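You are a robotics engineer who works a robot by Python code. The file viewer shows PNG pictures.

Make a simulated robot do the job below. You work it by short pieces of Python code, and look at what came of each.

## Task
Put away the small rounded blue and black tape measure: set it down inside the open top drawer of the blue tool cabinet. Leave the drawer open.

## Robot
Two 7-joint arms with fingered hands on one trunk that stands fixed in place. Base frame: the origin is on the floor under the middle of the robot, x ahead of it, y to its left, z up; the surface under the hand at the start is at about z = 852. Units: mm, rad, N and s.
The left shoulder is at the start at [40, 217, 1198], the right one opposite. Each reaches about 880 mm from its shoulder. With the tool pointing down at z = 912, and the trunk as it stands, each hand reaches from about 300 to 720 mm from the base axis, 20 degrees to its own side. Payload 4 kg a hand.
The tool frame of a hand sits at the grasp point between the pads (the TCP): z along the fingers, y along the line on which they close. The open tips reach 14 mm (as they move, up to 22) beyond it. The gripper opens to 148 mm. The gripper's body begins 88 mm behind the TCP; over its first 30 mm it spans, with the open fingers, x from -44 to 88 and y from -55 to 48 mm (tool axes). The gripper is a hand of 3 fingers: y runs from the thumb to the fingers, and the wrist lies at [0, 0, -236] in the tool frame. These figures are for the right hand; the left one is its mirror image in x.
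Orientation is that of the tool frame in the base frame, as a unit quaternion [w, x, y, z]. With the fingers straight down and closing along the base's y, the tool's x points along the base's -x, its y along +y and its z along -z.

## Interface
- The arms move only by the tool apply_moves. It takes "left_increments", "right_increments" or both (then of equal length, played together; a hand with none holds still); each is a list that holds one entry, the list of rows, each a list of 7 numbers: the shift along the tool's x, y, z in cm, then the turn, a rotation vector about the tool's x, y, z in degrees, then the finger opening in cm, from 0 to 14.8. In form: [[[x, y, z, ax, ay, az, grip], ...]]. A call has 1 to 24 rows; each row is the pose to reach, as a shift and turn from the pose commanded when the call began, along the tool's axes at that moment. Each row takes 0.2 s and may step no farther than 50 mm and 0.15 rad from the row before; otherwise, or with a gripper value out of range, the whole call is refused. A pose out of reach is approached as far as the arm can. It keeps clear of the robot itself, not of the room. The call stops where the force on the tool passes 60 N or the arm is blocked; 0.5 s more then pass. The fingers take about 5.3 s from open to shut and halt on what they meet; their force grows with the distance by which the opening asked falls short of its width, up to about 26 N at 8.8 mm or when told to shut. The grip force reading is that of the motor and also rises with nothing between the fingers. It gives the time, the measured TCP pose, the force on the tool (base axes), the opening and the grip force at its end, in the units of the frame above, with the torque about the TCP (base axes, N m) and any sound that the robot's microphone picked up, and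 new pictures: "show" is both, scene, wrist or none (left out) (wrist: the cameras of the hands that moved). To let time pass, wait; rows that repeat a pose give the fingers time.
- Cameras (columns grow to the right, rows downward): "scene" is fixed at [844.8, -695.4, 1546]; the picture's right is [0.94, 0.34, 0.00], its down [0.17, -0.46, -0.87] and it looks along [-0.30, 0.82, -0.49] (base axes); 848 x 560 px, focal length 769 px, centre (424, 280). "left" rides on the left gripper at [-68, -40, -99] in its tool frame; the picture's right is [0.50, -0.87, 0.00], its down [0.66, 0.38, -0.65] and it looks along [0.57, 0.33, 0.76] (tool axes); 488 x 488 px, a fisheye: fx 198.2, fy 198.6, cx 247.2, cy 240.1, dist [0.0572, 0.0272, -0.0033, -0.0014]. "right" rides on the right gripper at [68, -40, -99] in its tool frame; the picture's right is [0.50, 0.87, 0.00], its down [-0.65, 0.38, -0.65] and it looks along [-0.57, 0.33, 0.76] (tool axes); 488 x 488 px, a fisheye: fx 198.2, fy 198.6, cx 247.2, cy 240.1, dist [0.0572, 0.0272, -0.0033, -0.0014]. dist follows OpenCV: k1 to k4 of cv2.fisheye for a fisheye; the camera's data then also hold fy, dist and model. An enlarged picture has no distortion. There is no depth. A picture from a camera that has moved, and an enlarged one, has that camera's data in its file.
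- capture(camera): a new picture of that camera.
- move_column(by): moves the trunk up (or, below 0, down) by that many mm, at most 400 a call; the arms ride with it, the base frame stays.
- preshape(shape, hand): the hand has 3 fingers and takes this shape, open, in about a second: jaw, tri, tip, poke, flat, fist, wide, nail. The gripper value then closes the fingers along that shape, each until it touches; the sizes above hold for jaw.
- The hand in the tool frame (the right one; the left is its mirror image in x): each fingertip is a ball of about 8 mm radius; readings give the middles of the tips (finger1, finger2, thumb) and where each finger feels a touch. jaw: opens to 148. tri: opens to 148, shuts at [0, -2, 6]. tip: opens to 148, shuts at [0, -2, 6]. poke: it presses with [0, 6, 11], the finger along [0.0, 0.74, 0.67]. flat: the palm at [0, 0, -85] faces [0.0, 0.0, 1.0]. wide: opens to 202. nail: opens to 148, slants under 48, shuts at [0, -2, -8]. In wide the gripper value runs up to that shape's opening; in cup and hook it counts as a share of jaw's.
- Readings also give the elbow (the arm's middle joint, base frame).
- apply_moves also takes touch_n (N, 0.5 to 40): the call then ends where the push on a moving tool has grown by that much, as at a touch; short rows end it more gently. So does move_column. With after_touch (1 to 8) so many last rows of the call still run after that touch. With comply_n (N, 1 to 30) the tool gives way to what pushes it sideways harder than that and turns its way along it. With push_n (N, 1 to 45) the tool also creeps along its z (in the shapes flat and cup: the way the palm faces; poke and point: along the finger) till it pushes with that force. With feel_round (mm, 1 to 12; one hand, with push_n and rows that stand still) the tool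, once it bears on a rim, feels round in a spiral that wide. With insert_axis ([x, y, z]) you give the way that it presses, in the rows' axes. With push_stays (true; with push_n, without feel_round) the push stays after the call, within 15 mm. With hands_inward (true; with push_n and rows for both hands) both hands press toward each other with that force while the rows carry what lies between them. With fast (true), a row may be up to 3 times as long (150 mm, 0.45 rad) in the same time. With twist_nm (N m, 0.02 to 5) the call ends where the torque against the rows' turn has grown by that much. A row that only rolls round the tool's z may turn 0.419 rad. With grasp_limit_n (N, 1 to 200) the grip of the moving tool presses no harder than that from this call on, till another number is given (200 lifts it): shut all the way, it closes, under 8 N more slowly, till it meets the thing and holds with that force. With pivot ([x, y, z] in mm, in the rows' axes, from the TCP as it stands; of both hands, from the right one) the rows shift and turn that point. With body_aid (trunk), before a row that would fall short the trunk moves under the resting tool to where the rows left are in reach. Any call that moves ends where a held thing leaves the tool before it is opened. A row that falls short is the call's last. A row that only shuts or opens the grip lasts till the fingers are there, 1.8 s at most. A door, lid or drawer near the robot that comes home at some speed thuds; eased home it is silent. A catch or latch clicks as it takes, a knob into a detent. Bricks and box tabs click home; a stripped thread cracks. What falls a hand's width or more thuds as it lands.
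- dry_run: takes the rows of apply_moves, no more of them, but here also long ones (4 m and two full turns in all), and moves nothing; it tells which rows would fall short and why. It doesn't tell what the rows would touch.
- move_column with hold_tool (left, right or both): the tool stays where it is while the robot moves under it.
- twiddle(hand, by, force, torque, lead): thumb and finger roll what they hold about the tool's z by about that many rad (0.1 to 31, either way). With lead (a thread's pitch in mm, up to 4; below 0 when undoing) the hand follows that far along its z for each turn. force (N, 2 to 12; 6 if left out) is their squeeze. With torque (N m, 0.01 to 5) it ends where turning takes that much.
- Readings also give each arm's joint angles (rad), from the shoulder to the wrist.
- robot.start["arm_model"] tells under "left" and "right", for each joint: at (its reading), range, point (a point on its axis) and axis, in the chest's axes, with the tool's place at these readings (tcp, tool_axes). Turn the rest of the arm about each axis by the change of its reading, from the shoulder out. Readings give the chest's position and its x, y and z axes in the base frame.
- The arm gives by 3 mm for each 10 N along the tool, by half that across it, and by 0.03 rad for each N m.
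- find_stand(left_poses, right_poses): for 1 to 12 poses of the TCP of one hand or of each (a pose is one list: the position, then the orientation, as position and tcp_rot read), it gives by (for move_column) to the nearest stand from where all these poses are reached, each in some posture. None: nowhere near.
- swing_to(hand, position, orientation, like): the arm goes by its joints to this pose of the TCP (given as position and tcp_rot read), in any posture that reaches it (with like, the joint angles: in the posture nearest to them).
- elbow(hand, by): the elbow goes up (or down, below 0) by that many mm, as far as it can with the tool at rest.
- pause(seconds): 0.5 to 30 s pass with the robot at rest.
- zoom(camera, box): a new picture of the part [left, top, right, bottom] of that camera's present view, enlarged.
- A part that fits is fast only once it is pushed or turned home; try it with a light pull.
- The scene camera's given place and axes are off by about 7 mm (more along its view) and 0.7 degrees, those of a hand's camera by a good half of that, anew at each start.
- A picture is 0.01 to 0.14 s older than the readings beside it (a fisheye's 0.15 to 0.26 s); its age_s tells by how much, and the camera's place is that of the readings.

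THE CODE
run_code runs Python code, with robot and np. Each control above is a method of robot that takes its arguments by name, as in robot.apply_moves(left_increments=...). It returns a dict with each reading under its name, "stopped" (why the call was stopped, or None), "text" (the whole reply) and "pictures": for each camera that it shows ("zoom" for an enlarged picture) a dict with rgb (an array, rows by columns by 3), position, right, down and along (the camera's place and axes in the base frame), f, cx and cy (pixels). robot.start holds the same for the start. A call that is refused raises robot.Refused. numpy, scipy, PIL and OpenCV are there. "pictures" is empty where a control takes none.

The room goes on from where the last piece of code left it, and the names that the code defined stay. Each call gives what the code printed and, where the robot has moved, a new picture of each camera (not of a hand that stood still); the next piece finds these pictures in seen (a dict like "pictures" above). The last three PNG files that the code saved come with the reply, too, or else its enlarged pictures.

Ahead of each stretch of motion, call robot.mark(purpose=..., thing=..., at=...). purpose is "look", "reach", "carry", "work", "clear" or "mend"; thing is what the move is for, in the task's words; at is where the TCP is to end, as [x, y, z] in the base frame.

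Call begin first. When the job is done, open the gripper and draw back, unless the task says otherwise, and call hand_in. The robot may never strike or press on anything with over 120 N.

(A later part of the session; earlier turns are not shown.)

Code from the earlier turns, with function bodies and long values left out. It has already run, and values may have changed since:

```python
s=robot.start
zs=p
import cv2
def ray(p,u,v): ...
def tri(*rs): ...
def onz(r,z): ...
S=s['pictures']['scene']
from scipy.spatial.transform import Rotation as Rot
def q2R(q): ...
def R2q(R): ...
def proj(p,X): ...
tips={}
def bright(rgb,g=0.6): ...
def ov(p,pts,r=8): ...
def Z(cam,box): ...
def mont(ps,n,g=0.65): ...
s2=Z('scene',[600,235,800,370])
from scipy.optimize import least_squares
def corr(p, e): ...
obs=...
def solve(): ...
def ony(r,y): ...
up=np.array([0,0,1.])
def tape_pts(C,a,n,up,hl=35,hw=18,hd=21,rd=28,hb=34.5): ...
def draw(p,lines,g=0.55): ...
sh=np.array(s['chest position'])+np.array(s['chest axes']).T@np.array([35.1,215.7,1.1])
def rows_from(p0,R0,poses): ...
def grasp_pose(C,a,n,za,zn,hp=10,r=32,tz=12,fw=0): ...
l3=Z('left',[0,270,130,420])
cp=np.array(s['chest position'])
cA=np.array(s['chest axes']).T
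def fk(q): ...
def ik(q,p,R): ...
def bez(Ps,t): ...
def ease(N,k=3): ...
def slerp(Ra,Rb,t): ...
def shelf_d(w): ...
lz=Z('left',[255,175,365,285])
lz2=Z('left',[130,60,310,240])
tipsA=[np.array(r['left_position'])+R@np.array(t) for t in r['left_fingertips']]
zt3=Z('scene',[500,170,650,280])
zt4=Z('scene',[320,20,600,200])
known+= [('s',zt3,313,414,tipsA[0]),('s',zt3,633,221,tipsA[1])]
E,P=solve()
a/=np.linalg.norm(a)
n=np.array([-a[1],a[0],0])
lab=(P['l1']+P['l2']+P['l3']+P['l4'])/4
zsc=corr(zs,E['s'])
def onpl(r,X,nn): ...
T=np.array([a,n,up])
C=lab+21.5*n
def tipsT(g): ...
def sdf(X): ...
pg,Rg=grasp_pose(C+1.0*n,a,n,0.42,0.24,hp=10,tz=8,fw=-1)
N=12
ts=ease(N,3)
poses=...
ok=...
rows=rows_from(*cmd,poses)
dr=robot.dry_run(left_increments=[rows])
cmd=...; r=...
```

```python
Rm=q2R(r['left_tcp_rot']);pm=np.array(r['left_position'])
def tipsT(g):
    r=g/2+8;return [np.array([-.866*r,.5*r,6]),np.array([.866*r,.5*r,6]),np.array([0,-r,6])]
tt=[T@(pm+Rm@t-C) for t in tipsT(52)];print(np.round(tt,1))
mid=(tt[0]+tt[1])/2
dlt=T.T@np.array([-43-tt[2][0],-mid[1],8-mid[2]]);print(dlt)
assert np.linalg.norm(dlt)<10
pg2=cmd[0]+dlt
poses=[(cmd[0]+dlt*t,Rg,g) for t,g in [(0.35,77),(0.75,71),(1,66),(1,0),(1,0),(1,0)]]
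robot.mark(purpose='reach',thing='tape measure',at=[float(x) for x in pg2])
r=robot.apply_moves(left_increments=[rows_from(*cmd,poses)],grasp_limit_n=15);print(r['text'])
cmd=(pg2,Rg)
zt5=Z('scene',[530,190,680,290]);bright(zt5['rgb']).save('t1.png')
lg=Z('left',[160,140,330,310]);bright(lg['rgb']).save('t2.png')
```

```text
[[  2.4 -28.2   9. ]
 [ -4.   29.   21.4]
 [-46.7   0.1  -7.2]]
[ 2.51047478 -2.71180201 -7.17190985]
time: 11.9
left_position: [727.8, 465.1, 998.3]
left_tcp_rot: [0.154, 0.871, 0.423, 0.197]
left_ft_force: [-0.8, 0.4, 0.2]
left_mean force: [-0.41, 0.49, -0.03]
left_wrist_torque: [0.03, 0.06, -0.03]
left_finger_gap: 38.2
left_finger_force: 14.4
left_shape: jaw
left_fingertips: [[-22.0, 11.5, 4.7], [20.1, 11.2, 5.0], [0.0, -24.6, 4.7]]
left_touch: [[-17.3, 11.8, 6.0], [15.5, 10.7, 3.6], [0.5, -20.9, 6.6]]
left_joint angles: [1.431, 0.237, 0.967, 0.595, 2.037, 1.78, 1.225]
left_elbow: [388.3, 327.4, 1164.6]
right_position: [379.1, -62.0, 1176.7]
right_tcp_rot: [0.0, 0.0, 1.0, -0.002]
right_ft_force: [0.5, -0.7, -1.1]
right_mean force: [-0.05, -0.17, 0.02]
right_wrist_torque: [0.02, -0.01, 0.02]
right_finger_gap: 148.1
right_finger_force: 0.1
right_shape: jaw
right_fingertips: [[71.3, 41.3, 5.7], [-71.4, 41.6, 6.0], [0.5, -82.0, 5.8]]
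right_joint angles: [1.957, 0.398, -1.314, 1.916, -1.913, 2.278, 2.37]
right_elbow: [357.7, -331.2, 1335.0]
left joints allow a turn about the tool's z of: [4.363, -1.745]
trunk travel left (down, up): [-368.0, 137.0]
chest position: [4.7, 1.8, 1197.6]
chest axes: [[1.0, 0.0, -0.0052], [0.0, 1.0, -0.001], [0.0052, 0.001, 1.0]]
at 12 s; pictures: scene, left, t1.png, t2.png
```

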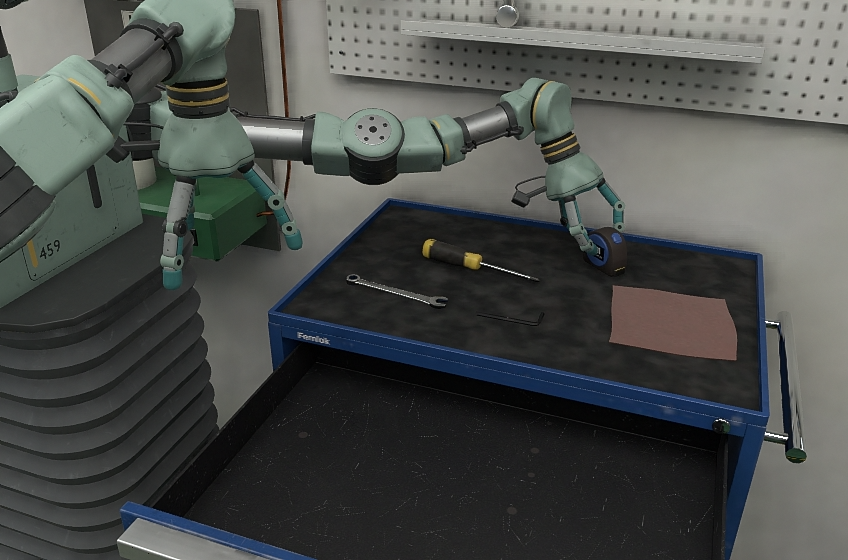

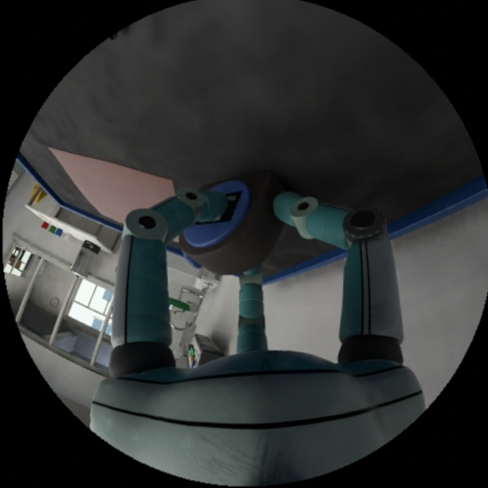

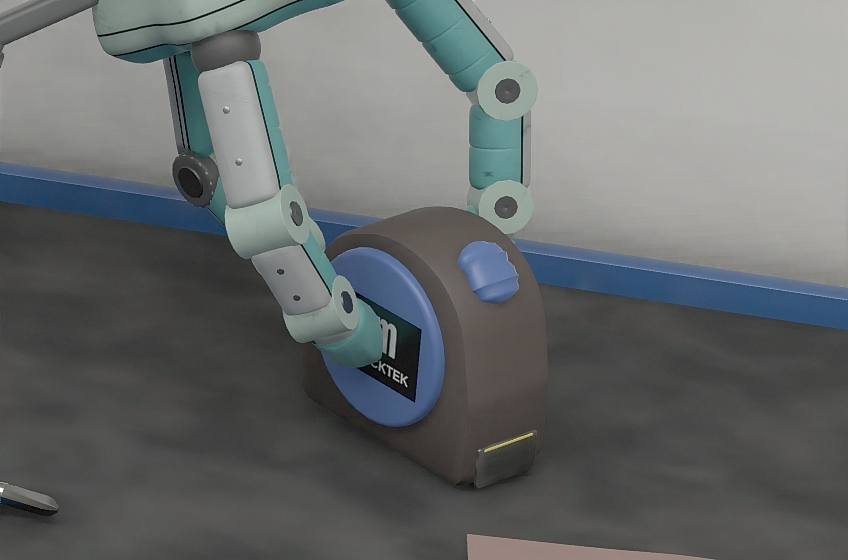

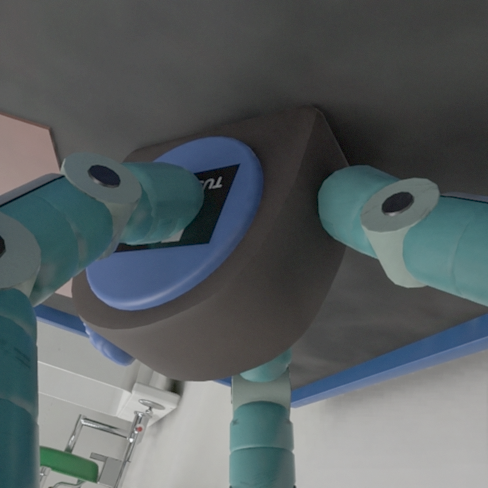

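```python
rG=r
from scipy.interpolate import CubicSpline
place=np.array([745,12,891.])
W=np.array([cmd[0],cmd[0]+[1,-8,18],[742,405,1040],[760,260,1052],[758,120,1042],[750,35,995],place+[0,0,22]])
dd=np.r_[0,np.cumsum(np.linalg.norm(np.diff(W,axis=0),axis=1))]
cs=CubicSpline(dd,W,bc_type='natural')
poses=[(cs(t*dd[-1]),Rg,0) for t in ease(22,6)]
q=np.array(r['left_joint angles'])
def segd(X,A,B):
    t=np.clip((X-A)@(B-A)/((B-A)@(B-A)),0,1);return np.linalg.norm(X-A-t*(B-A))
for p,R,g in poses+[(place,Rg,0)]:
    q=ik(q,p,R);pts,_,_=fk(q)
    print(p.round(0),'elbow',pts[3].round(0),'reach',np.linalg.norm(pts[5]-pts[1]).round(),'shelf',round(shelf_d(pts[5])-48),'right tips',round(min(min(segd(t,pts[1],pts[3]),segd(t,pts[3],pts[5])) for t in tips['right'])))
rows=rows_from(*cmd,poses)
print(robot.dry_run(left_increments=[rows+rows_from(*cmd,[(place-[0,0,8],Rg,0)])])['text'])
```

```text
[ 730.  465. 1001.] elbow [ 387.  336. 1174.] reach 638.0 shelf 44 right tips 312
[ 730.  461. 1010.] elbow [ 388.  332. 1177.] reach 637.0 shelf 36 right tips 310
[ 732.  453. 1022.] elbow [ 391.  324. 1180.] reach 636.0 shelf 24 right tips 306
[ 735.  436. 1032.] elbow [ 395.  310. 1181.] reach 633.0 shelf 16 right tips 298
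[ 741.  409. 1039.] elbow [ 400.  288. 1179.] reach 629.0 shelf 21 right tips 286
[ 747.  376. 1044.] elbow [ 404.  263. 1177.] reach 625.0 shelf 42 right tips 270
[ 753.  343. 1048.] elbow [ 406.  239. 1174.] reach 621.0 shelf 70 right tips 253
[ 756.  310. 1050.] elbow [ 406.  216. 1172.] reach 618.0 shelf 100 right tips 237
[ 759.  278. 1052.] elbow [ 406.  194. 1169.] reach 616.0 shelf 131 right tips 219
[ 761.  245. 1052.] elbow [ 403.  172. 1167.] reach 614.0 shelf 162 right tips 199
[ 761.  212. 1052.] elbow [ 400.  152. 1165.] reach 612.0 shelf 194 right tips 180
[ 761.  179. 1051.] elbow [ 396.  132. 1164.] reach 612.0 shelf 228 right tips 162
[ 759.  145. 1047.] elbow [ 390.  113. 1161.] reach 612.0 shelf 262 right tips 143
[ 757.  111. 1040.] elbow [ 384.   95. 1157.] reach 613.0 shelf 296 right tips 124
[ 755.   78. 1028.] elbow [ 377.   78. 1152.] reach 614.0 shelf 331 right tips 105
[ 752.   49. 1010.] elbow [ 370.   65. 1145.] reach 617.0 shelf 363 right tips 88
[749.  30. 987.] elbow [ 365.   57. 1135.] reach 619.0 shelf 387 right tips 79
[748.  21. 963.] elbow [ 361.   54. 1124.] reach 621.0 shelf 402 right tips 78
[746.  16. 943.] elbow [ 358.   53. 1114.] reach 622.0 shelf 413 right tips 82
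[746.  14. 927.] elbow [ 356.   54. 1108.] reach 623.0 shelf 420 right tips 87
[745.  12. 917.] elbow [ 356.   54. 1104.] reach 624.0 shelf 425 right tips 91
[745.  12. 913.] elbow [ 355.   55. 1102.] reach 625.0 shelf 427 right tips 93
[745.  12. 891.] elbow [ 355.   59. 1094.] reach 628.0 shelf 436 right tips 104
every row is in reach
left fingertips at the last pose, as now bent (base frame): [[743.0, -13.0, 881.0], [767.0, 22.0, 891.0], [731.0, 26.0, 870.0]]
at 12 s; pictures: scene
```

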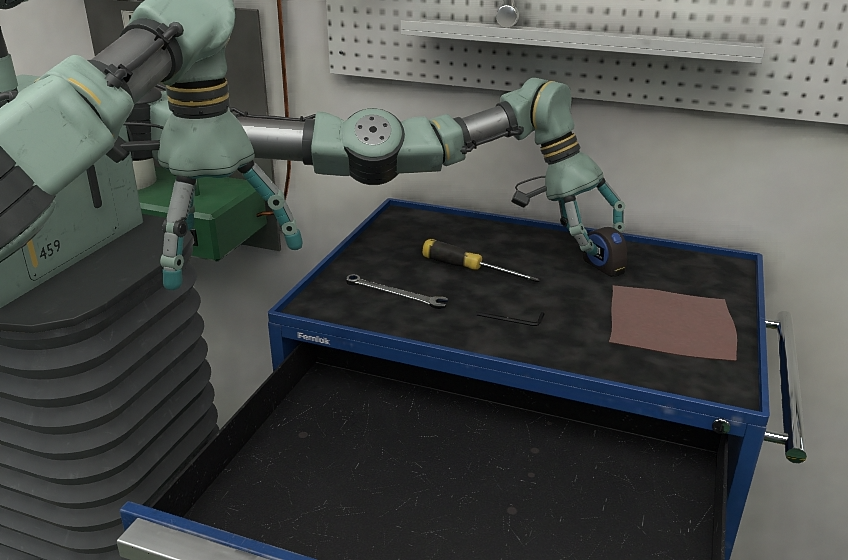

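```python
place=np.array([746,0,891.]);Rp=Rot.from_euler('z',-18,degrees=True).as_matrix()@Rg
W=np.array([cmd[0],cmd[0]+[1,-9,16],[742,405,1033],[760,260,1050],[762,110,1040],[754,23,995],place+[0,0,22]])
dd=np.r_[0,np.cumsum(np.linalg.norm(np.diff(W,axis=0),axis=1))]
cs=CubicSpline(dd,W,bc_type='natural')
def sm(t):t=np.clip(t,0,1);return t*t*(3-2*t)
poses=[(cs(t*dd[-1]),slerp(Rg,Rp,sm((t-0.15)/0.75)),0) for t in ease(22,6)]
q=np.array(r['left_joint angles']);A=[]
for p,R,g in poses+[(place,Rp,0)]:
    q=ik(q,p,R);pts,_,_=fk(q)
    A.append([pts[3][2],np.linalg.norm(pts[5]-pts[1]),shelf_d(pts[5])-48,min(min(segd(t,pts[1],pts[3]),segd(t,pts[3],pts[5])) for t in tips['right'])])
A=np.array(A);print(A.min(0).round(),A.max(0).round())
rows=rows_from(*cmd,poses)
dr=robot.dry_run(left_increments=[rows+rows_from(*cmd,[(place-[0,0,10],Rp,0)])]);print(dr['text'])
if 'every row is in reach' in dr['text'] and A[:,2].min()>18 and A[:,3].min()>95:
    robot.mark(purpose='carry',thing='tape measure',at=[float(x) for x in place])
    r=robot.apply_moves(left_increments=[rows]);print(r['text'])
    cmd=(poses[-1][0],poses[-1][1])
    u,v=proj(corr(S,E['s']),cmd[0]);zt6=Z('scene',[int(u-80),int(v-55),int(u+100),int(v+65)]);bright(zt6['rgb']).save('t1.png')
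    lg2=Z('left',[160,140,330,310]);mont([lg,lg2],'t2.png')
```

```text
[1107.  618.   20.   97.] [1178.  638.  417.  312.]
every row is in reach
left fingertips at the last pose, as now bent (base frame): [[737.0, -23.0, 879.0], [770.0, 2.0, 889.0], [738.0, 18.0, 868.0]]
time: 15.8
left_position: [753.4, 14.0, 989.0]
left_tcp_rot: [0.181, 0.927, 0.281, 0.171]
left_ft_force: [0.5, 0.6, 0.6]
left_wrist_torque: [-0.01, 0.03, -0.01]
left_finger_gap: 13.7
left_finger_force: 0.1
left_shape: jaw
left_fingertips: [[-13.0, 7.0, 5.7], [12.3, 6.7, 5.8], [-0.3, -15.8, 7.1]]
left_joint angles: [1.319, -0.419, 0.609, 0.705, 2.135, 1.731, 1.62]
left_elbow: [375.6, 84.2, 1134.7]
right_position: [378.4, -65.0, 1177.1]
right_tcp_rot: [0.0, 0.001, 1.0, -0.001]
right_ft_force: [-0.3, 0.6, 0.1]
right_wrist_torque: [-0.04, 0.01, -0.01]
right_finger_gap: 148.1
right_finger_force: 0.0
right_shape: jaw
right_fingertips: [[71.3, 41.3, 5.7], [-71.4, 41.6, 6.0], [0.5, -82.0, 5.8]]
right_joint angles: [1.958, 0.398, -1.314, 1.916, -1.913, 2.278, 2.37]
right_elbow: [357.7, -331.2, 1335.0]
left joints allow a turn about the tool's z of: [4.887, -1.222]
trunk travel left (down, up): [-368.0, 138.0]
chest position: [5.4, -0.5, 1196.3]
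chest axes: [[1.0, 0.0, -0.0053], [0.0, 1.0, 0.0008], [0.0053, -0.0008, 1.0]]
heard: thud
stopped in row 18 (left hand): the held thing left the tool; the commanded pose is now the measured one
at 17 s; pictures: scene, left, t1.png, t2.png
```

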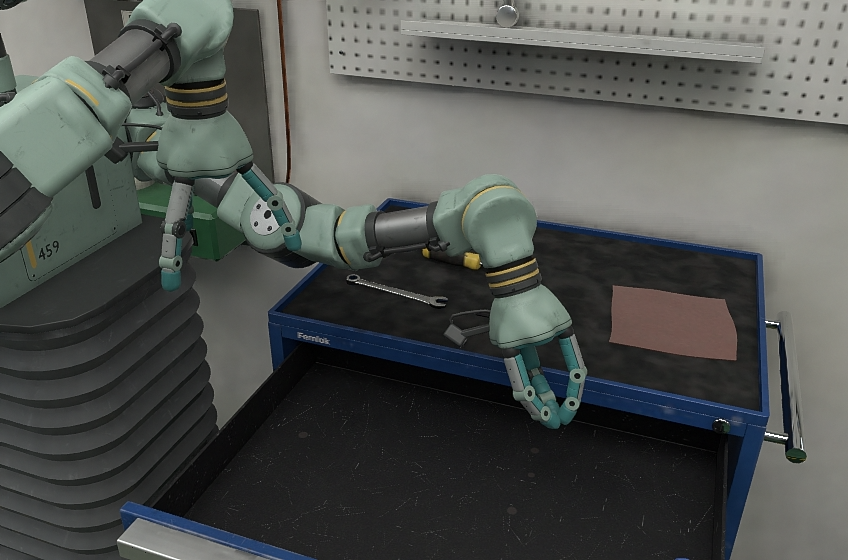

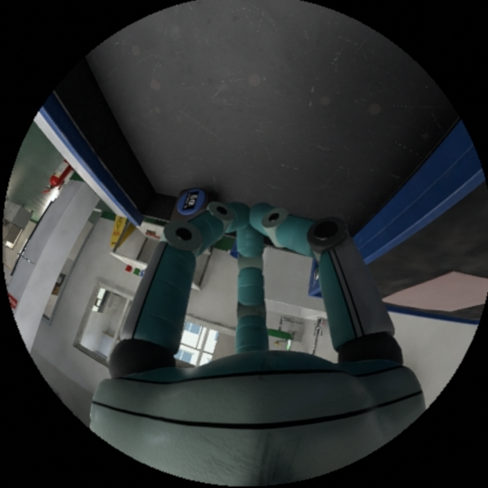

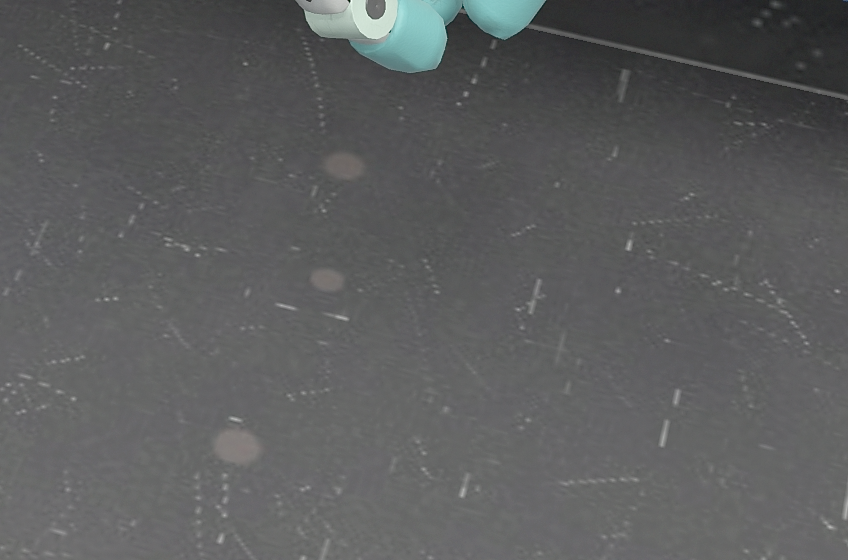

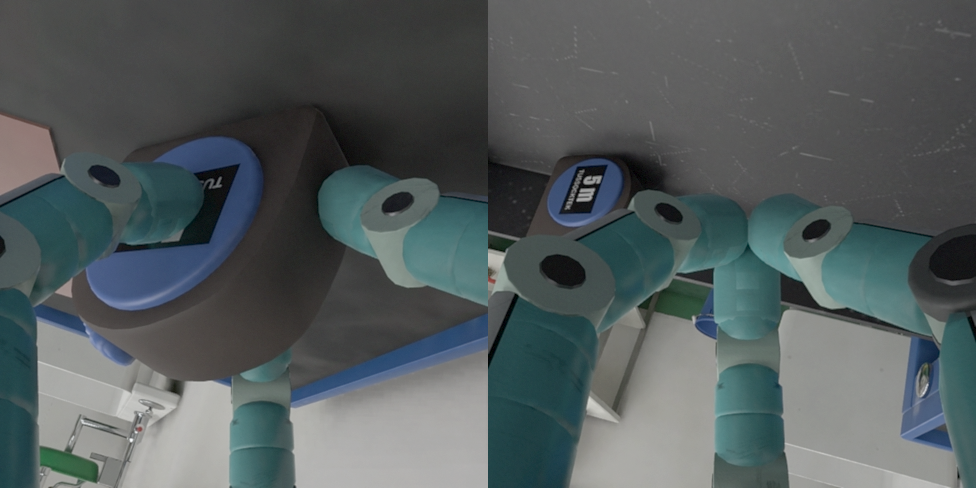

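```python
rD=r
cmd=(np.array(r['left_position']),q2R(r['left_tcp_rot']))
ld=Z('left',[135,165,225,255])
rc=robot.capture(camera='right')['pictures']['right']
rd=Z('right',[115,225,195,305])
sd_=Z('scene',[620,500,740,560])
mont([ld,rd],'m1.png',0.55);bright(rc['rgb'],.7).save('m2.png');bright(sd_['rgb']).save('m3.png')
```

```text
at 17 s; pictures: m1.png, m2.png, m3.png
```

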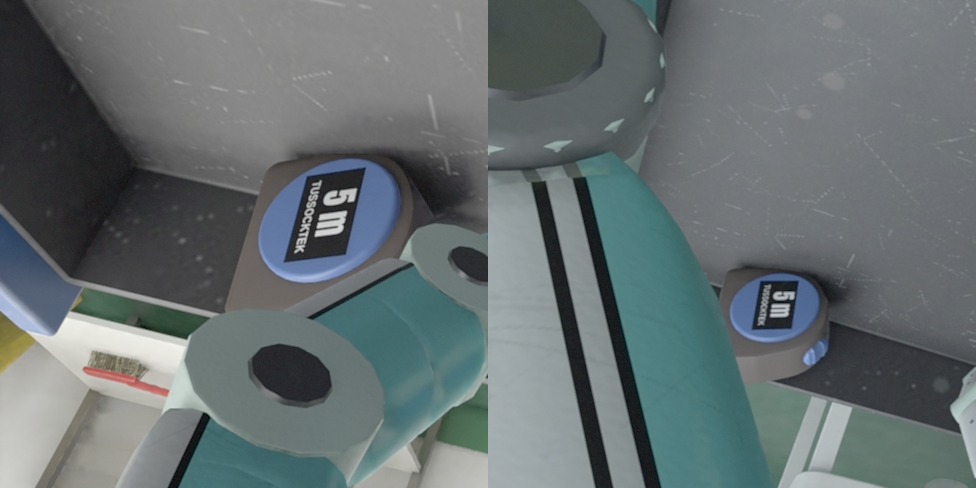

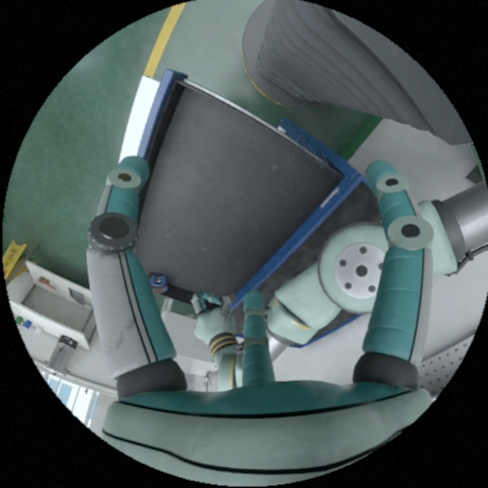

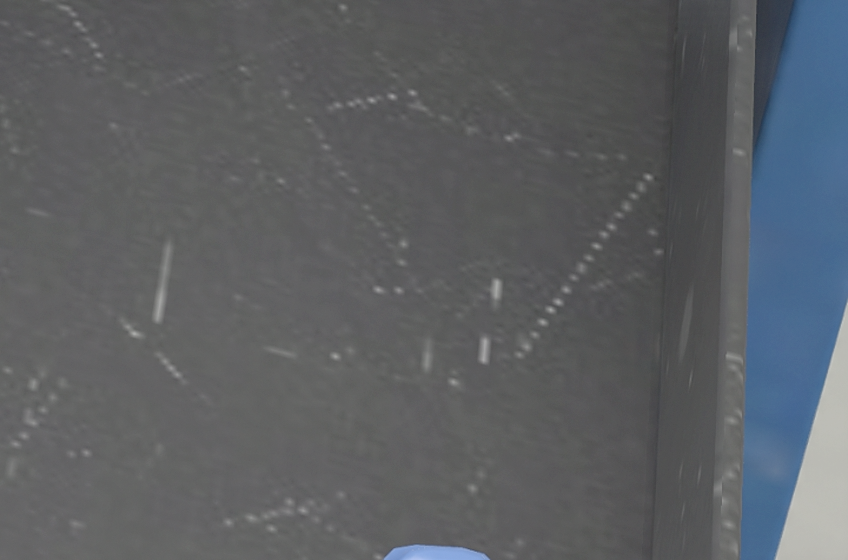

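```python
ldc=corr(ld,E['l']);rdc=corr(rd,E['r'])
Q=[]
for ul,ur in [((366,168),(798,281)),((348,254),(792,328)),((285,262),(752,329)),((307,176),(759,281))]:
    X,e=tri(ray(ldc,*ul),ray(rdc,ur[0]-488,ur[1]));print(X,e);Q.append(X)
# known label size: 38.8 x 23.7, fit pose by both cameras
loc=np.array([[-19.4,0,11.85],[19.4,0,11.85],[19.4,0,-11.85],[-19.4,0,-11.85]])
UL=[(366,168),(348,254),(285,262),(307,176)];UR=[(310,281),(304,328),(264,329),(271,281)]
Rb=np.array([[0,0,1],[1,0,0],[0,1,0.]]).T
def f(x):
    R=Rot.from_rotvec(x[3:]).as_matrix()@Rb;Xs=x[:3]+loc@R.T
    rr=np.array([proj(rdc,X)-u for X,u in zip(Xs,UR)])
    return np.r_[np.ravel([proj(ldc,X)-u for X,u in zip(Xs,UL)]),np.ravel(rr-rr.mean(0)),rr.mean(0)/4]
so=least_squares(f,np.r_[np.mean(Q,0),0,0,0]);Rt=Rot.from_rotvec(so.x[3:]).as_matrix()@Rb
print(so.x[:3],Rt.T.round(2),so.fun.round(1))
C2=so.x[:3]+20*Rt[:,1];print('centre',C2)
print('floor corner',onz(ray(ldc,133,168),852),'button',onz(ray(corr(sd_,E['s']),438,548),912))
shr=np.array([40,-217,1198.])
for tilt in [50,60,70,80]:
    t=np.radians(tilt);h=(C2-shr)*[1,1,0];h/=np.linalg.norm(h)
    z=np.sin(t)*h-np.cos(t)*up;x=np.cross(up,h);y=np.cross(z,x)
    p=C2+[0,0,10]-6*z
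    w=p-236*z
    print(tilt,p.round(),w.round(),np.linalg.norm((w-shr)[:2]).round(),[robot.find_stand(right_poses=[[float(v) for v in list(p)+R2q(np.array([sg*x,sg*y,z]).T)]])['text'] for sg in (1,-1)])
```

```text
[ 900.4 -103.4  864.6] [0.7, 0.7]
[898.3 -95.3 901.1] [0.6, 0.6]
[ 903.5 -117.2  906.8] [0.6, 0.6]
[ 906.9 -125.9  869.1] [0.9, 0.9]
[ 904.26183162 -111.70137081  883.35404515] [[-0.08  0.22  0.97]
 [ 0.97  0.24  0.02]
 [-0.23  0.94 -0.23]] [ 0.5 -0.3  0.1 -0.  -0.1 -0.2 -0.4  0.5  0.  -0.4  0.2  0.3 -0.5  0.2
  0.3 -0.2 -0.3 -0.7]
centre [ 923.65497898 -106.83463583  883.8238599 ]
floor corner [ 953.7 -226.9  852. ] button [910.1 -77.  912. ]
50 [ 919. -107.  898.] [ 740. -130. 1049.] 705.0 ['by: None', 'by: None']
60 [ 918. -107.  897.] [ 716. -133. 1015.] 681.0 ['by: None', 'by: None']
70 [ 918. -108.  896.] [ 698. -135.  977.] 663.0 ['by: None', 'by: None']
80 [ 918. -108.  895.] [ 687. -136.  936.] 652.0 ['by: None', 'by: None']
at 17 s; pictures: scene
```

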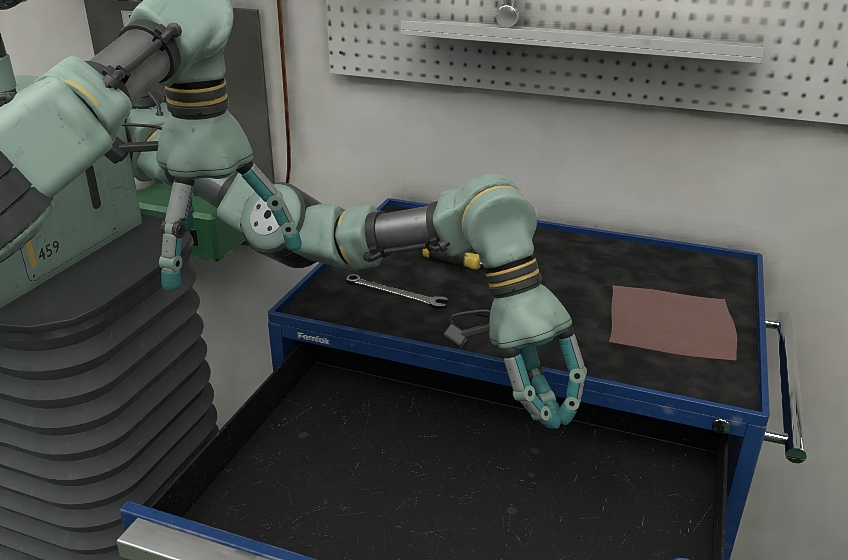

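```python
def mk(h):
    am=s['arm_model'][h]
    def fk(q,dz=0):
        pts=np.array(am['point']+[am['tcp']],float);ax=np.array(am['axis'],float);T=np.array(am['tool_axes']).T
        for i in range(7):
            Ri=Rot.from_rotvec(ax[i]/np.linalg.norm(ax[i])*(q[i]-am['at'][i])).as_matrix()
            pts[i+1:]=(pts[i+1:]-pts[i])@Ri.T+pts[i];ax[i+1:]=ax[i+1:]@Ri.T;T=Ri@T
        return pts@cA.T+cp+[0,0,dz],ax@cA.T,cA@T
    def ik(q,p,R,dz=0):
        q=np.array(q,float)
        for k in range(200):
            pts,ax,T=fk(q,dz);e=np.r_[(p-pts[7])/300,Rot.from_matrix(R@T.T).as_rotvec()]
            if np.linalg.norm(e)<1e-4:break
            J=np.array([np.r_[np.cross(ax[i],pts[7]-pts[i])/300,ax[i]] for i in range(7)]).T
            q+=0.5*J.T@np.linalg.solve(J@J.T+1e-3*np.eye(6),e)
        return q
    return fk,ik
fkR,ikR=mk('right');fkL,ikL=mk('left')
# at rest? drawer unmoved?
ld2=Z('left',[135,165,225,255]);zb2=Z('scene',[100,470,230,560])
g=lambda p:cv2.cvtColor(p['rgb'],cv2.COLOR_RGB2GRAY).astype('float32')
print('tape shift px',cv2.phaseCorrelate(g(ld)[150:290,240:420].copy(),g(ld2)[150:290,240:420].copy())[0],'drawer shift px',cv2.phaseCorrelate(g(zb),g(zb2))[0])
def onx(r,x):
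    o,d=r; return (o+d*(x-o[0])/d[0]).round(1)
fc=onz(ray(corr(za,E['s']),460,450),852);print('near wall',fc,onx(ray(corr(za,E['s']),240,480),fc[0]))
fc2=onz(ray(corr(sd_,E['s']),657,400),852);print('far wall',fc2,onx(ray(corr(sd_,E['s']),725,400),fc2[0]))
pR=np.array(rD['right_position']);RR=q2R(rD['right_tcp_rot']);qR=np.array(rD['right_joint angles'])
shR=fkR(qR)[0][1];print(shR,fkR(qR)[0][7]-pR)
def Rhand(yaw,pitch,upang):
    # tool z by yaw/pitch(down +); the tool direction at angle upang (in its xy plane) points up
    yw,pt,ua=np.radians([yaw,pitch,upang])
    z=np.array([np.cos(pt)*np.cos(yw),np.cos(pt)*np.sin(yw),-np.sin(pt)]);u=up-z*z[2];u/=np.linalg.norm(u);v=np.cross(z,u)
    x=np.cos(ua)*u-np.sin(ua)*v;return np.array([x,np.cross(z,x),z]).T
h2=(C2-shR)*[1,1,0];D2=np.linalg.norm(h2);h2/=D2;print(D2,h2)
for ua in [90,30,-30,-90,-150]:
    R=Rhand(7,-8,ua)
    for L_ in [638,642,645]:
        w=shR+L_*(np.cos(.13)*h2-np.sin(.13)*up);p=w+236*R[:,2]
        print(ua,L_,robot.dry_run(right_increments=[rows_from(pR,RR,[(p,R,148)])])['text'].split('\n')[0][:210])
    q=qR.copy();w=shR+636*(np.cos(.13)*h2-np.sin(.13)*up);p=w+236*R[:,2]
    for t in np.linspace(0,1,30): q=ikR(q,pR+(p-pR)*t,slerp(RR,R,t))
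    print('   sim',q.round(2),fkR(q)[0][3].round(),'turn',np.degrees(Rot.from_matrix(RR.T@R).magnitude()).round())
```

```text
tape shift px (0.007565986853535378, -0.005251447429941436) drawer shift px (0.063192776109247, 0.06996377854693492)
near wall [349.4 182.6 852. ] [349.4  80.8 910.4]
far wall [948.   25.9 852. ] [948.  -39.6 918.6]
[  40.75990003 -216.10646002 1196.80833965] [-5.38420009  1.71051646  1.85514942]
889.6314135648935 [ 0.99242795  0.1228282  -0.        ]
90 638 right hand would fall short: row 1 (row 1: joint 5, 7 at its end (1 is at the shoulder); short by 127.0 mm and 0.524 rad; another posture of the arm reaches the last pose; with body_aid the robot looks for a pl
90 642 right hand would fall short: row 1 (row 1: joint 5, 7 at its end (1 is at the shoulder); short by 128.0 mm and 0.524 rad; another posture of the arm reaches the last pose; with body_aid the robot looks for a pl
90 645 right hand would fall short: row 1 (row 1: joint 5, 7 at its end (1 is at the shoulder); short by 129.0 mm and 0.524 rad; another posture of the arm reaches the last pose; with body_aid the robot looks for a pl
   sim [ 1.21 -0.11 -0.09  0.54 -3.48  0.04  3.5 ] [ 391. -175. 1095.] turn 121.0
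30 638 every row is in reach
30 642 right hand would fall short: row 1 (row 1: the arm is stretched; short by 5.0 mm and 0.017 rad; another posture of the arm reaches the last pose; with body_aid the robot looks for a place from which the rows ar
30 645 right hand would fall short: row 1 (row 1: the arm is stretched; short by 6.0 mm and 0.035 rad; another posture of the arm reaches the last pose; with body_aid the robot looks for a place from which the rows ar
   sim [ 1.21 -0.13  0.01  0.54 -2.81  0.04  3.78] [ 390. -170. 1095.] turn 156.0
-30 638 right hand would fall short: row 1 (row 1: the arm would meet the other arm; short by 203.0 mm and 1.117 rad; another posture of the arm reaches the last pose; with body_aid the robot looks for a place from whi
-30 642 right hand would fall short: row 1 (row 1: the arm would meet the other arm; short by 206.0 mm and 1.134 rad; another posture of the arm reaches the last pose; with body_aid the robot looks for a place from whi
-30 645 right hand would fall short: row 1 (row 1: the arm would meet the other arm; short by 208.0 mm and 1.134 rad; another posture of the arm reaches the last pose; with body_aid the robot looks for a place from whi
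   sim [ 1.63  0.01 -2.52  0.54 -3.61  0.64  1.58] [ 407. -203. 1194.] turn 165.0
-90 638 right hand would fall short: row 1 (row 1: joint 3, 5 at its end (1 is at the shoulder); short by 112.0 mm and 0.489 rad; another posture of the arm reaches the last pose; with body_aid the robot looks for a pl
-90 642 right hand would fall short: row 1 (row 1: joint 3, 5 at its end (1 is at the shoulder); short by 111.0 mm and 0.489 rad; another posture of the arm reaches the last pose; with body_aid the robot looks for a pl
-90 645 right hand would fall short: row 1 (row 1: joint 3, 5 at its end (1 is at the shoulder); short by 112.0 mm and 0.489 rad; another posture of the arm reaches the last pose; with body_aid the robot looks for a pl
   sim [ 1.54  0.09 -2.01  0.54 -3.83  0.56  2.36] [ 406. -222. 1172.] turn 128.0
-150 638 right hand would fall short: row 1 (row 1: joint 5, 7 at its end (1 is at the shoulder); short by 129.0 mm and 0.454 rad; another posture of the arm reaches the last pose; with body_aid the robot looks for a pl
-150 642 right hand would fall short: row 1 (row 1: joint 5, 7 at its end (1 is at the shoulder); short by 129.0 mm and 0.454 rad; another posture of the arm reaches the last pose; with body_aid the robot looks for a pl
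-150 645 right hand would fall short: row 1 (row 1: joint 5, 7 at its end (1 is at the shoulder); short by 129.0 mm and 0.436 rad; another posture of the arm reaches the last pose; with body_aid the robot looks for a pl
   sim [ 1.4   0.11 -1.38  0.54 -4.08  0.42  3.09] [ 402. -226. 1139.] turn 103.0
at 17 s; pictures: scene, 098_zoom.png, 099_zoom.png
```

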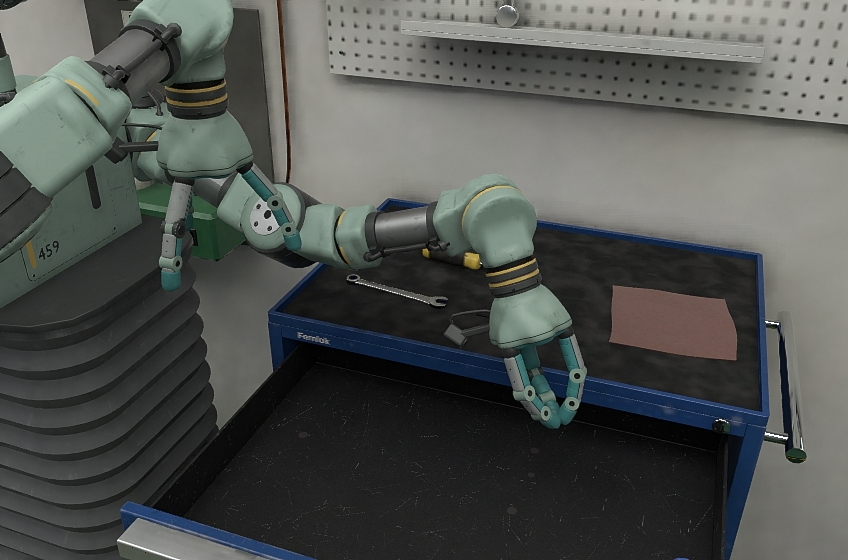

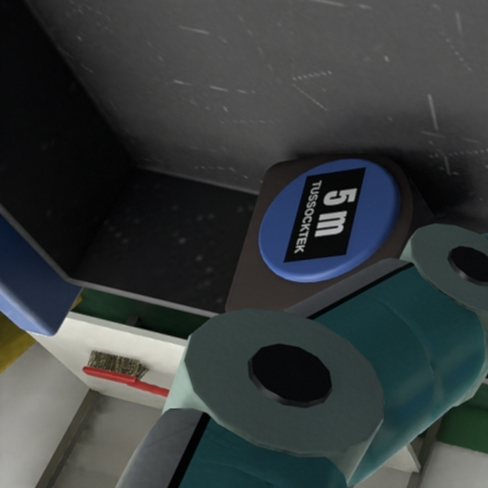

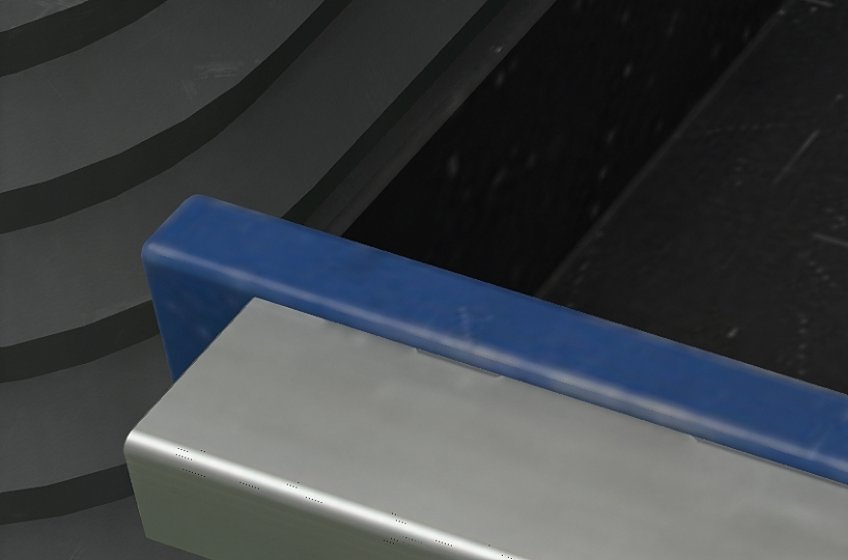

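```python
DZ=-138
shL=shR+[0,0,DZ]
thumbT=np.array([0.5,-82,5.8])
def tip_pose(X,ua=65):
    d=(X-shL)/np.linalg.norm(X-shL);vt=thumbT+[0,0,236];vt=vt/np.linalg.norm(vt)
    so=least_squares(lambda x:Rhand(x[0],x[1],ua)@vt-d,[0,-8]);R=Rhand(*so.x,ua)
    return X-R@thumbT,R,so.x
def ik3(p,R,q3,dz,q0=[1.55,0,-2,0.6,-0.4,-0.5,2.4]):
    def f(q):
        pts,_,T=fkR(q,dz);return np.r_[pts[7]-p,200*Rot.from_matrix(R@T.T).as_rotvec(),50*(q[2]-q3)]
    so=least_squares(f,q0);return so.x,so.cost
Xc=C2-7*h2;Xc[2]=927
pt,Rtip,yp=tip_pose(Xc);print(Xc,pt,yp,np.linalg.norm(pt-236*Rtip[:,2]-shL))
print('tips',[(pt+Rtip@np.array(t)).round() for t in rD['right_fingertips']],'cam',(pt+Rtip@[68,-40,-99]).round())
Cf=C2-50*Rt[:,1];Cf[2]=874
Rpin=Rhand(5,24,30);ppin=Cf-Rpin@np.array([-0.5*47*np.cos(np.pi/6),-0.5*47*0.5,6])
print('pinch',Cf,ppin,np.linalg.norm(ppin-236*Rpin[:,2]-shL))
for nm,p,R in [('tip',pt,Rtip),('tipped',pt-40*h2-[0,0,7],Rtip),('pinch',ppin,Rpin),('place',ppin+[-40,20,0],Rpin)]:
    for q3 in [-2.3,-2.0,-1.6,-1.2]:
        q,c=ik3(p,R,q3,DZ);pts,ax,_=fkR(q,DZ);az=abs(ax[3][2])
        print(nm,q.round(2),round(c,2),pts[3].round(),'elbow bottom',round(pts[3][2]-45*az-50*np.sqrt(1-az**2)))
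el=Z('scene',[180,130,560,330]);bright(el['rgb'],.8).save('t1.png')
```

```text
[ 916.70798334 -107.69443322  927.        ] [ 899.49294798 -142.52566415  999.44527527] [-0.93617534 -8.46345657] 637.0927459769887
tips [array([ 896.,  -95., 1067.]), array([ 903., -225., 1008.]), array([ 917., -108.,  927.])] cam [804. -62. 977.]
pinch [ 875.17211057 -119.00147328  874.        ] [ 879.23363457 -118.64613597  897.90873811] 631.9815556294022
tip [ 1.57  0.04 -2.3   0.52 -0.05 -0.71  3.11] 0.0 [ 407. -210. 1039.] elbow bottom 972
tip [ 1.51  0.08 -2.    0.52 -0.22 -0.67  2.96] 0.0 [ 406. -219. 1026.] elbow bottom 964
tip [ 1.43  0.1  -1.6   0.52 -0.46 -0.61  2.74] 0.0 [ 403. -223. 1006.] elbow bottom 954
tip [ 1.34  0.09 -1.2   0.52 -0.7  -0.52  2.54] 0.0 [ 400. -220.  986.] elbow bottom 924
tipped [ 1.67  0.19 -2.3   0.96  0.08 -1.02  3.13] 0.0 [ 404. -263. 1076.] elbow bottom 1009
tipped [ 1.57  0.26 -2.    0.96 -0.06 -0.97  2.91] 0.0 [ 401. -283. 1046.] elbow bottom 984
tipped [ 1.41  0.29 -1.6   0.96 -0.24 -0.88  2.62] 0.0 [ 395. -293. 1001.] elbow bottom 948
tipped [ 1.25  0.27 -1.2   0.96 -0.4  -0.76  2.32] 0.0 [ 386. -285.  957.] elbow bottom 895
pinch [ 1.64  0.07 -2.3   0.61  1.12 -0.35  2.45] 0.0 [ 407. -219. 1065.] elbow bottom 998
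pinch [ 1.58  0.11 -2.    0.61  1.02 -0.45  2.3 ] 0.0 [ 407. -230. 1048.] elbow bottom 986
pinch [ 1.47  0.14 -1.6   0.61  0.87 -0.56  2.11] 0.0 [ 405. -236. 1023.] elbow bottom 973
pinch [ 1.37  0.12 -1.2   0.61  0.71 -0.66  1.92] 0.0 [ 402. -232.  997.] elbow bottom 937
place [ 1.74  0.15 -2.3   0.99  0.77 -0.58  2.96] 0.0 [ 403. -249. 1101.] elbow bottom 1035
place [ 1.63  0.22 -2.    0.99  0.76 -0.69  2.73] 0.0 [ 403. -270. 1070.] elbow bottom 1008
place [ 1.47  0.26 -1.6   0.99  0.71 -0.82  2.46] 0.0 [ 400. -280. 1022.] elbow bottom 972
place [ 1.31  0.23 -1.2   0.99  0.61 -0.92  2.21] 0.0 [ 393. -272.  975.] elbow bottom 914
at 17 s; pictures: t1.png
```

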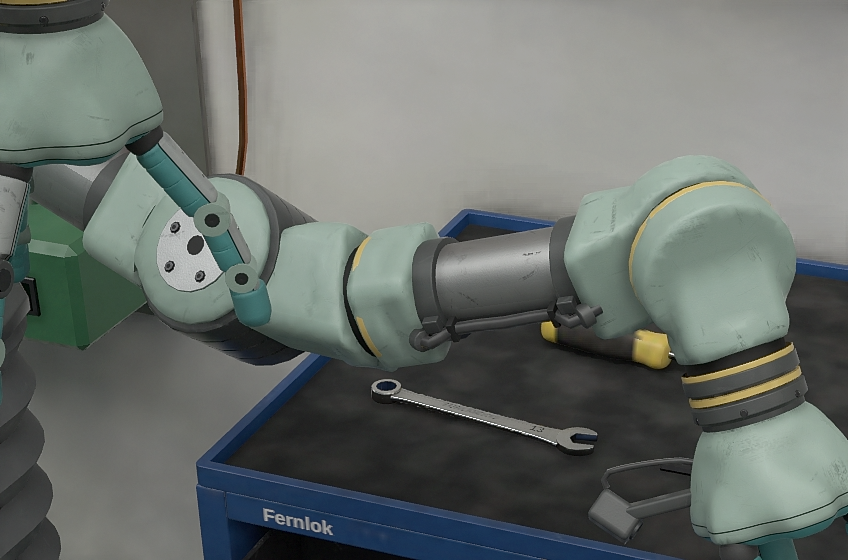

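```python
park=np.array([708,230,1200.])
poses=[(bez([cmd[0],cmd[0]+[0,30,110],park],t),cmd[1],14+(70-14)*(i+1)/11) for i,t in enumerate(ease(11,3))]
rows=rows_from(*cmd,poses)
dr=robot.dry_run(left_increments=[rows]);print(dr['text'])
assert 'every row is in reach' in dr['text']
robot.mark(purpose='mend',thing='tape measure',at=[float(x) for x in park])
r=robot.apply_moves(left_increments=[rows]);print(r['stopped'],r['left_position'],r['left_elbow'],r['left_joint angles'])
assert r['stopped'] is None
Xh=Xc-3*h2+[0,0,22]
ph,Rtip,yp=tip_pose(Xc,90);ph=Xh-Rtip@thumbT
qh,c=ik3(ph,Rtip,-2.2,DZ);print(ph,qh.round(2),c,np.linalg.norm(ph-236*Rtip[:,2]-shL))
robot.mark(purpose='mend',thing='tape measure',at=[float(x) for x in ph])
try:
    r=robot.swing_to(hand='right',position=[float(x) for x in ph-[0,0,DZ]],orientation=[float(x) for x in R2q(Rtip)],like=[float(x) for x in qh]);print(r['text'])
except robot.Refused as e: print('refused',e)
```

```text
every row is in reach
left fingertips at the last pose, as now bent (base frame): [[708.0, 225.0, 1195.0], [717.0, 232.0, 1197.0], [707.0, 238.0, 1191.0]]
None [708.3, 234.1, 1200.3] [404.6, 233.0, 1217.7] [1.553, 0.026, 0.26, 0.908, 1.967, 2.756, 0.887]
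[ 893.65570596 -111.01084951 1028.6630048 ] [ 1.61  0.09 -2.2   0.62 -0.28 -0.66  2.76] 2.776567044617679e-24 631.2362927024051
refused it found no way there; nothing moved
at 20 s; pictures: scene, left
```

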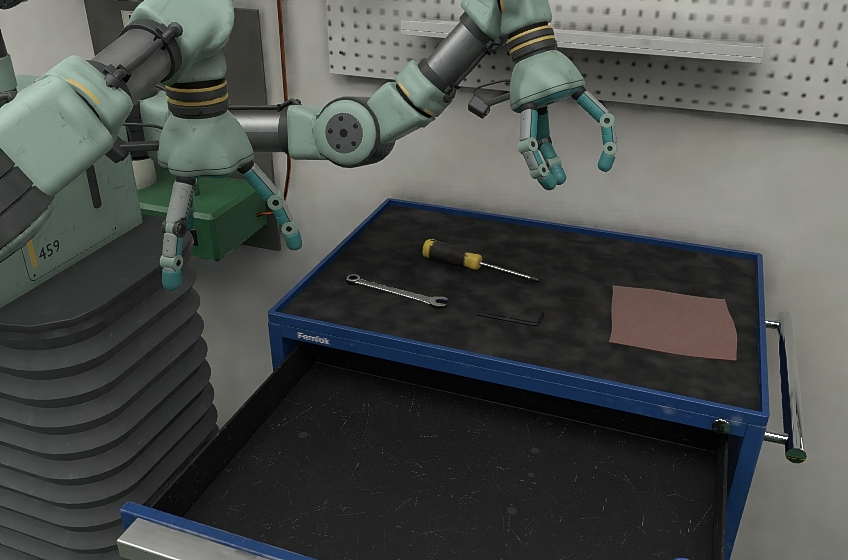

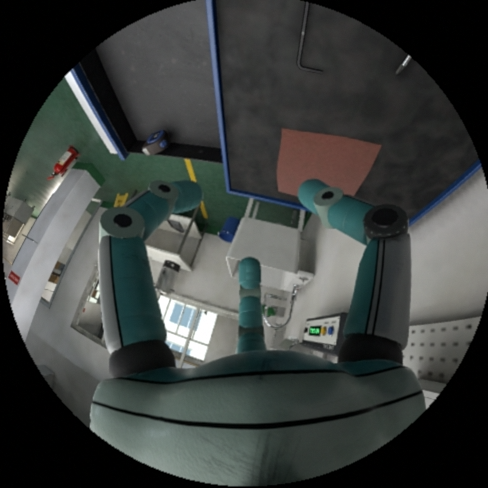

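```python
rP=r
qR=np.array(r['right_joint angles']);pR=np.array(r['right_position']);RR=q2R(r['right_tcp_rot'])
Lp=fkL(np.array(r['left_joint angles']))[0]
def pathinfo(qa,qb,pr=False):
    A=fkR(qa)[0][7];B=fkR(qb)[0][7];out=[]
    for t in np.linspace(0,1,15):
        p=fkR(qa+(qb-qa)*t)[0][7]
        out.append([segd(p,A,B),min(A[2],B[2])-p[2],-min(segd(p,Lp[1],Lp[3]),segd(p,Lp[3],Lp[5]),segd(p,Lp[5],Lp[7]))])
        if pr:print(p.round(),np.round(out[-1]))
    return np.max(out,0).round()
print(pathinfo(qR,qh,True))
for back,dz in [(0,0),(25,0),(25,30),(60,0)]:
    for q3 in [-2.2,-1.9]:
        q,c=ik3(ph-back*h2+[0,0,dz],Rtip,q3,DZ);print(back,dz,q.round(2),pathinfo(qR,q))
ls=Z('left',[115,105,195,185]);bright(ls['rgb']).save('t1.png')
```

```text
[ 373.  -63. 1179.] [   0.  -12. -298.]
[ 394.  -29. 1164.] [  38.    3. -268.]
[ 417.    5. 1150.] [  77.   16. -240.]
[ 444.   38. 1139.] [ 114.   28. -215.]
[ 476.   69. 1129.] [ 149.   37. -201.]
[ 515.   94. 1121.] [ 178.   45. -202.]
[ 560.  112. 1115.] [ 201.   51. -207.]
[ 611.  121. 1111.] [ 214.   56. -173.]
[ 665.  118. 1108.] [ 217.   59. -155.]
[ 720.  103. 1107.] [ 207.   60. -164.]
[ 773.   76. 1109.] [ 185.   57. -197.]
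[ 819.   38. 1116.] [ 151.   51. -244.]
[ 856.   -8. 1127.] [ 107.   40. -297.]
[ 882.  -59. 1144.] [  56.   23. -348.]
[ 894. -111. 1167.] [   0.    0. -396.]
[ 217.   60. -155.]
0 0 [ 1.61  0.09 -2.2   0.62 -0.28 -0.66  2.76] [ 217.   60. -155.]
0 0 [ 1.54  0.13 -1.9   0.62 -0.43 -0.6   2.57] [ 217.   16. -124.]
25 0 [ 1.68  0.19 -2.2   0.9  -0.15 -0.84  2.7 ] [ 219.   36. -140.]
25 0 [ 1.57  0.24 -1.9   0.9  -0.27 -0.77  2.47] [ 220.   11. -119.]
25 30 [ 1.73  0.2  -2.2   0.92 -0.11 -0.81  2.66] [ 220.   38. -131.]
25 30 [ 1.63  0.25 -1.9   0.92 -0.21 -0.75  2.41] [ 221.   18. -116.]
60 0 [ 1.73  0.29 -2.2   1.17 -0.06 -1.02  2.67] [ 221.   26. -136.]
60 0 [ 1.6   0.35 -1.9   1.17 -0.16 -0.94  2.42] [ 221.   11. -129.]
at 20 s; pictures: t1.png
```

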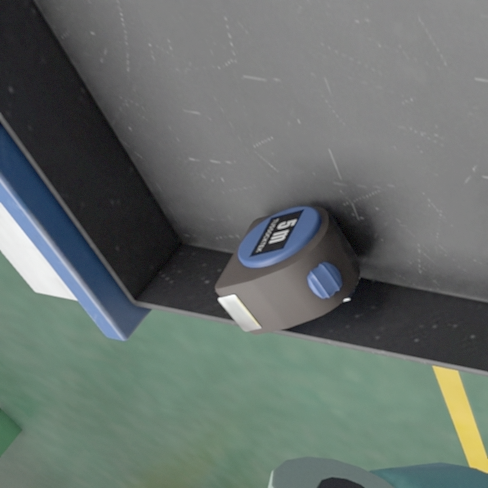

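```python
pm_=np.array([730,-100,1165.]);Rm_=Rhand(5,45,90)
poses=[(pR+(pm_-pR)*t,slerp(RR,Rm_,t),148) for t in ease(15,3)]
q=qR.copy()
for p,R,g in poses:q=ikR(q,p,R)
qh,c=ik3(ph,Rtip,-2.15,DZ)
print(q.round(2),fkR(q)[0][3].round(),pathinfo(q,qh))
for q3 in [-1.0,-1.3,-1.6]:
    qq,c=ik3(pm_,Rm_,q3,0,q);print(qq.round(2),pathinfo(qq,qh))
rows=rows_from(pR,RR,poses)
dr=robot.dry_run(right_increments=[rows]);print(dr['text'])
print(robot.dry_run(right_increments=[rows+rows_from(pR,RR,[(ph-[0,0,DZ],Rtip,148)])])['text'])
print(robot.find_stand(right_poses=[[float(x) for x in list(ph-[0,0,DZ])+R2q(Rtip)]])['text'])
for b in [10,20,30]: print(b,robot.find_stand(right_poses=[[float(x) for x in list(ph-[0,0,DZ]-b*h2)+R2q(Rtip)]])['text'])
```

```text
[ 1.62  0.33 -1.19  1.31 -2.74  1.72  3.42] [ 394. -309. 1225.] [ 170.   84. -235.]
[ 1.53  0.29 -1.    1.31 -2.93  1.85  3.27] [ 189.   90. -221.]
[ 1.68  0.35 -1.3   1.31 -2.63  1.64  3.5 ] [ 159.   79. -241.]
[ 1.84  0.37 -1.6   1.31 -2.36  1.42  3.68] [ 133.   61. -255.]
right hand would fall short: row 12, 13, 14, 15 (row 12: joint 5, 7 at its end (1 is at the shoulder); short by 8.0 mm and 0.052 rad; another posture of the arm reaches the last pose; with body_aid the robot looks for a place from which the rows are in reach)
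right fingertips at the last pose, as now bent (base frame): [[755.0, -27.0, 1191.0], [767.0, -169.0, 1190.0], [675.0, -105.0, 1104.0]]
right hand would fall short: row 12, 13, 14, 15, 16 (row 12: joint 5, 7 at its end (1 is at the shoulder); short by 8.0 mm and 0.052 rad; another posture of the arm reaches the last pose; with body_aid the robot looks for a place from which the rows are in reach)
right fingertips at the last pose, as now bent (base frame): [[882.0, -42.0, 1209.0], [899.0, -183.0, 1208.0], [912.0, -109.0, 1088.0]]
by: None
10 by: None
20 by: 0.0
30 by: 0.0
at 20 s; pictures: scene
```

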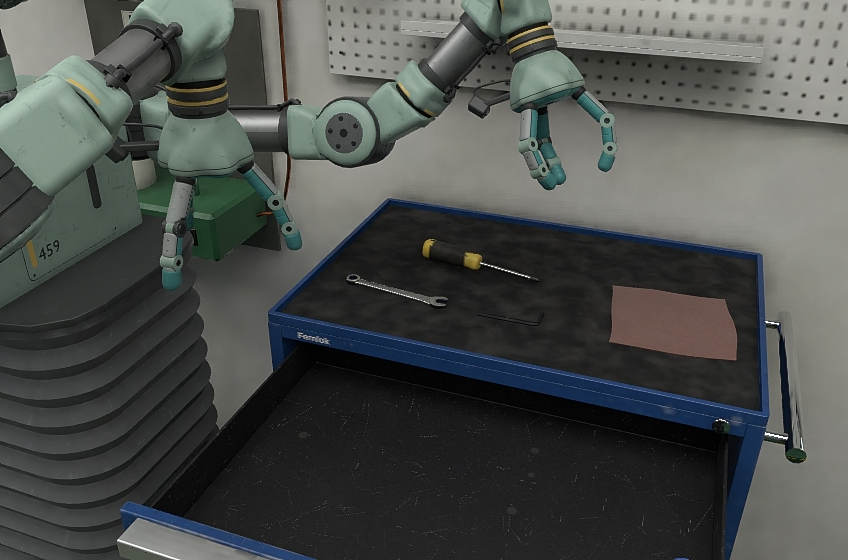

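```python
from scipy.optimize import minimize
ph2=ph-22*h2+[0,0,5]
qh,c=ik3(ph2,Rtip,-2.2,DZ);print(qh.round(2))
def cost(qm):
    Pp=[fkR(qR+(qm-qR)*t)[0][7] for t in np.linspace(0,1,5)]+[fkR(qm+(qh-qm)*t)[0][7] for t in np.linspace(0.25,1,4)]
    return (np.diff(Pp,axis=0)**2).sum()/1000+4*((qm-(qR+qh)/2)**2).sum()
qm=minimize(cost,(qR+qh)/2).x
ptsm,_,Tm=fkR(qm);Tm=Rot.from_matrix(Tm).as_matrix()
i1,i2=pathinfo(qR,qm),pathinfo(qm,qh)
print(qm.round(2),ptsm[7].round(),ptsm[3].round(),i1,i2)
if max(i1[0],i2[0])<110 and max(i1[1],i2[1])<40 and max(i1[2],i2[2])<-230:
    robot.mark(purpose='mend',thing='tape measure',at=[float(x) for x in ph2])
    try:
        r=robot.swing_to(hand='right',position=[float(x) for x in ptsm[7]],orientation=[float(x) for x in R2q(Tm)],like=[float(x) for x in qm]);print(r['stopped'],r['time'],r['right_joint angles'])
        r=robot.swing_to(hand='right',position=[float(x) for x in ph2-[0,0,DZ]],orientation=[float(x) for x in R2q(Rtip)],like=[float(x) for x in qh]);print(r['text'])
    except robot.Refused as e: print('refused',e)
```

```text
[ 1.68  0.18 -2.2   0.87 -0.16 -0.82  2.7 ]
[ 1.96  0.75 -1.87  1.66 -1.26  0.6   2.53] [ 624.  -87. 1168.] [ 309. -444. 1298.] [  45.   18. -286.] [  44.    3. -294.]
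None 24.0 [1.976, 0.756, -1.878, 1.684, -1.26, 0.593, 2.55]
refused it found no way there; nothing moved
at 24 s; pictures: scene, right
```

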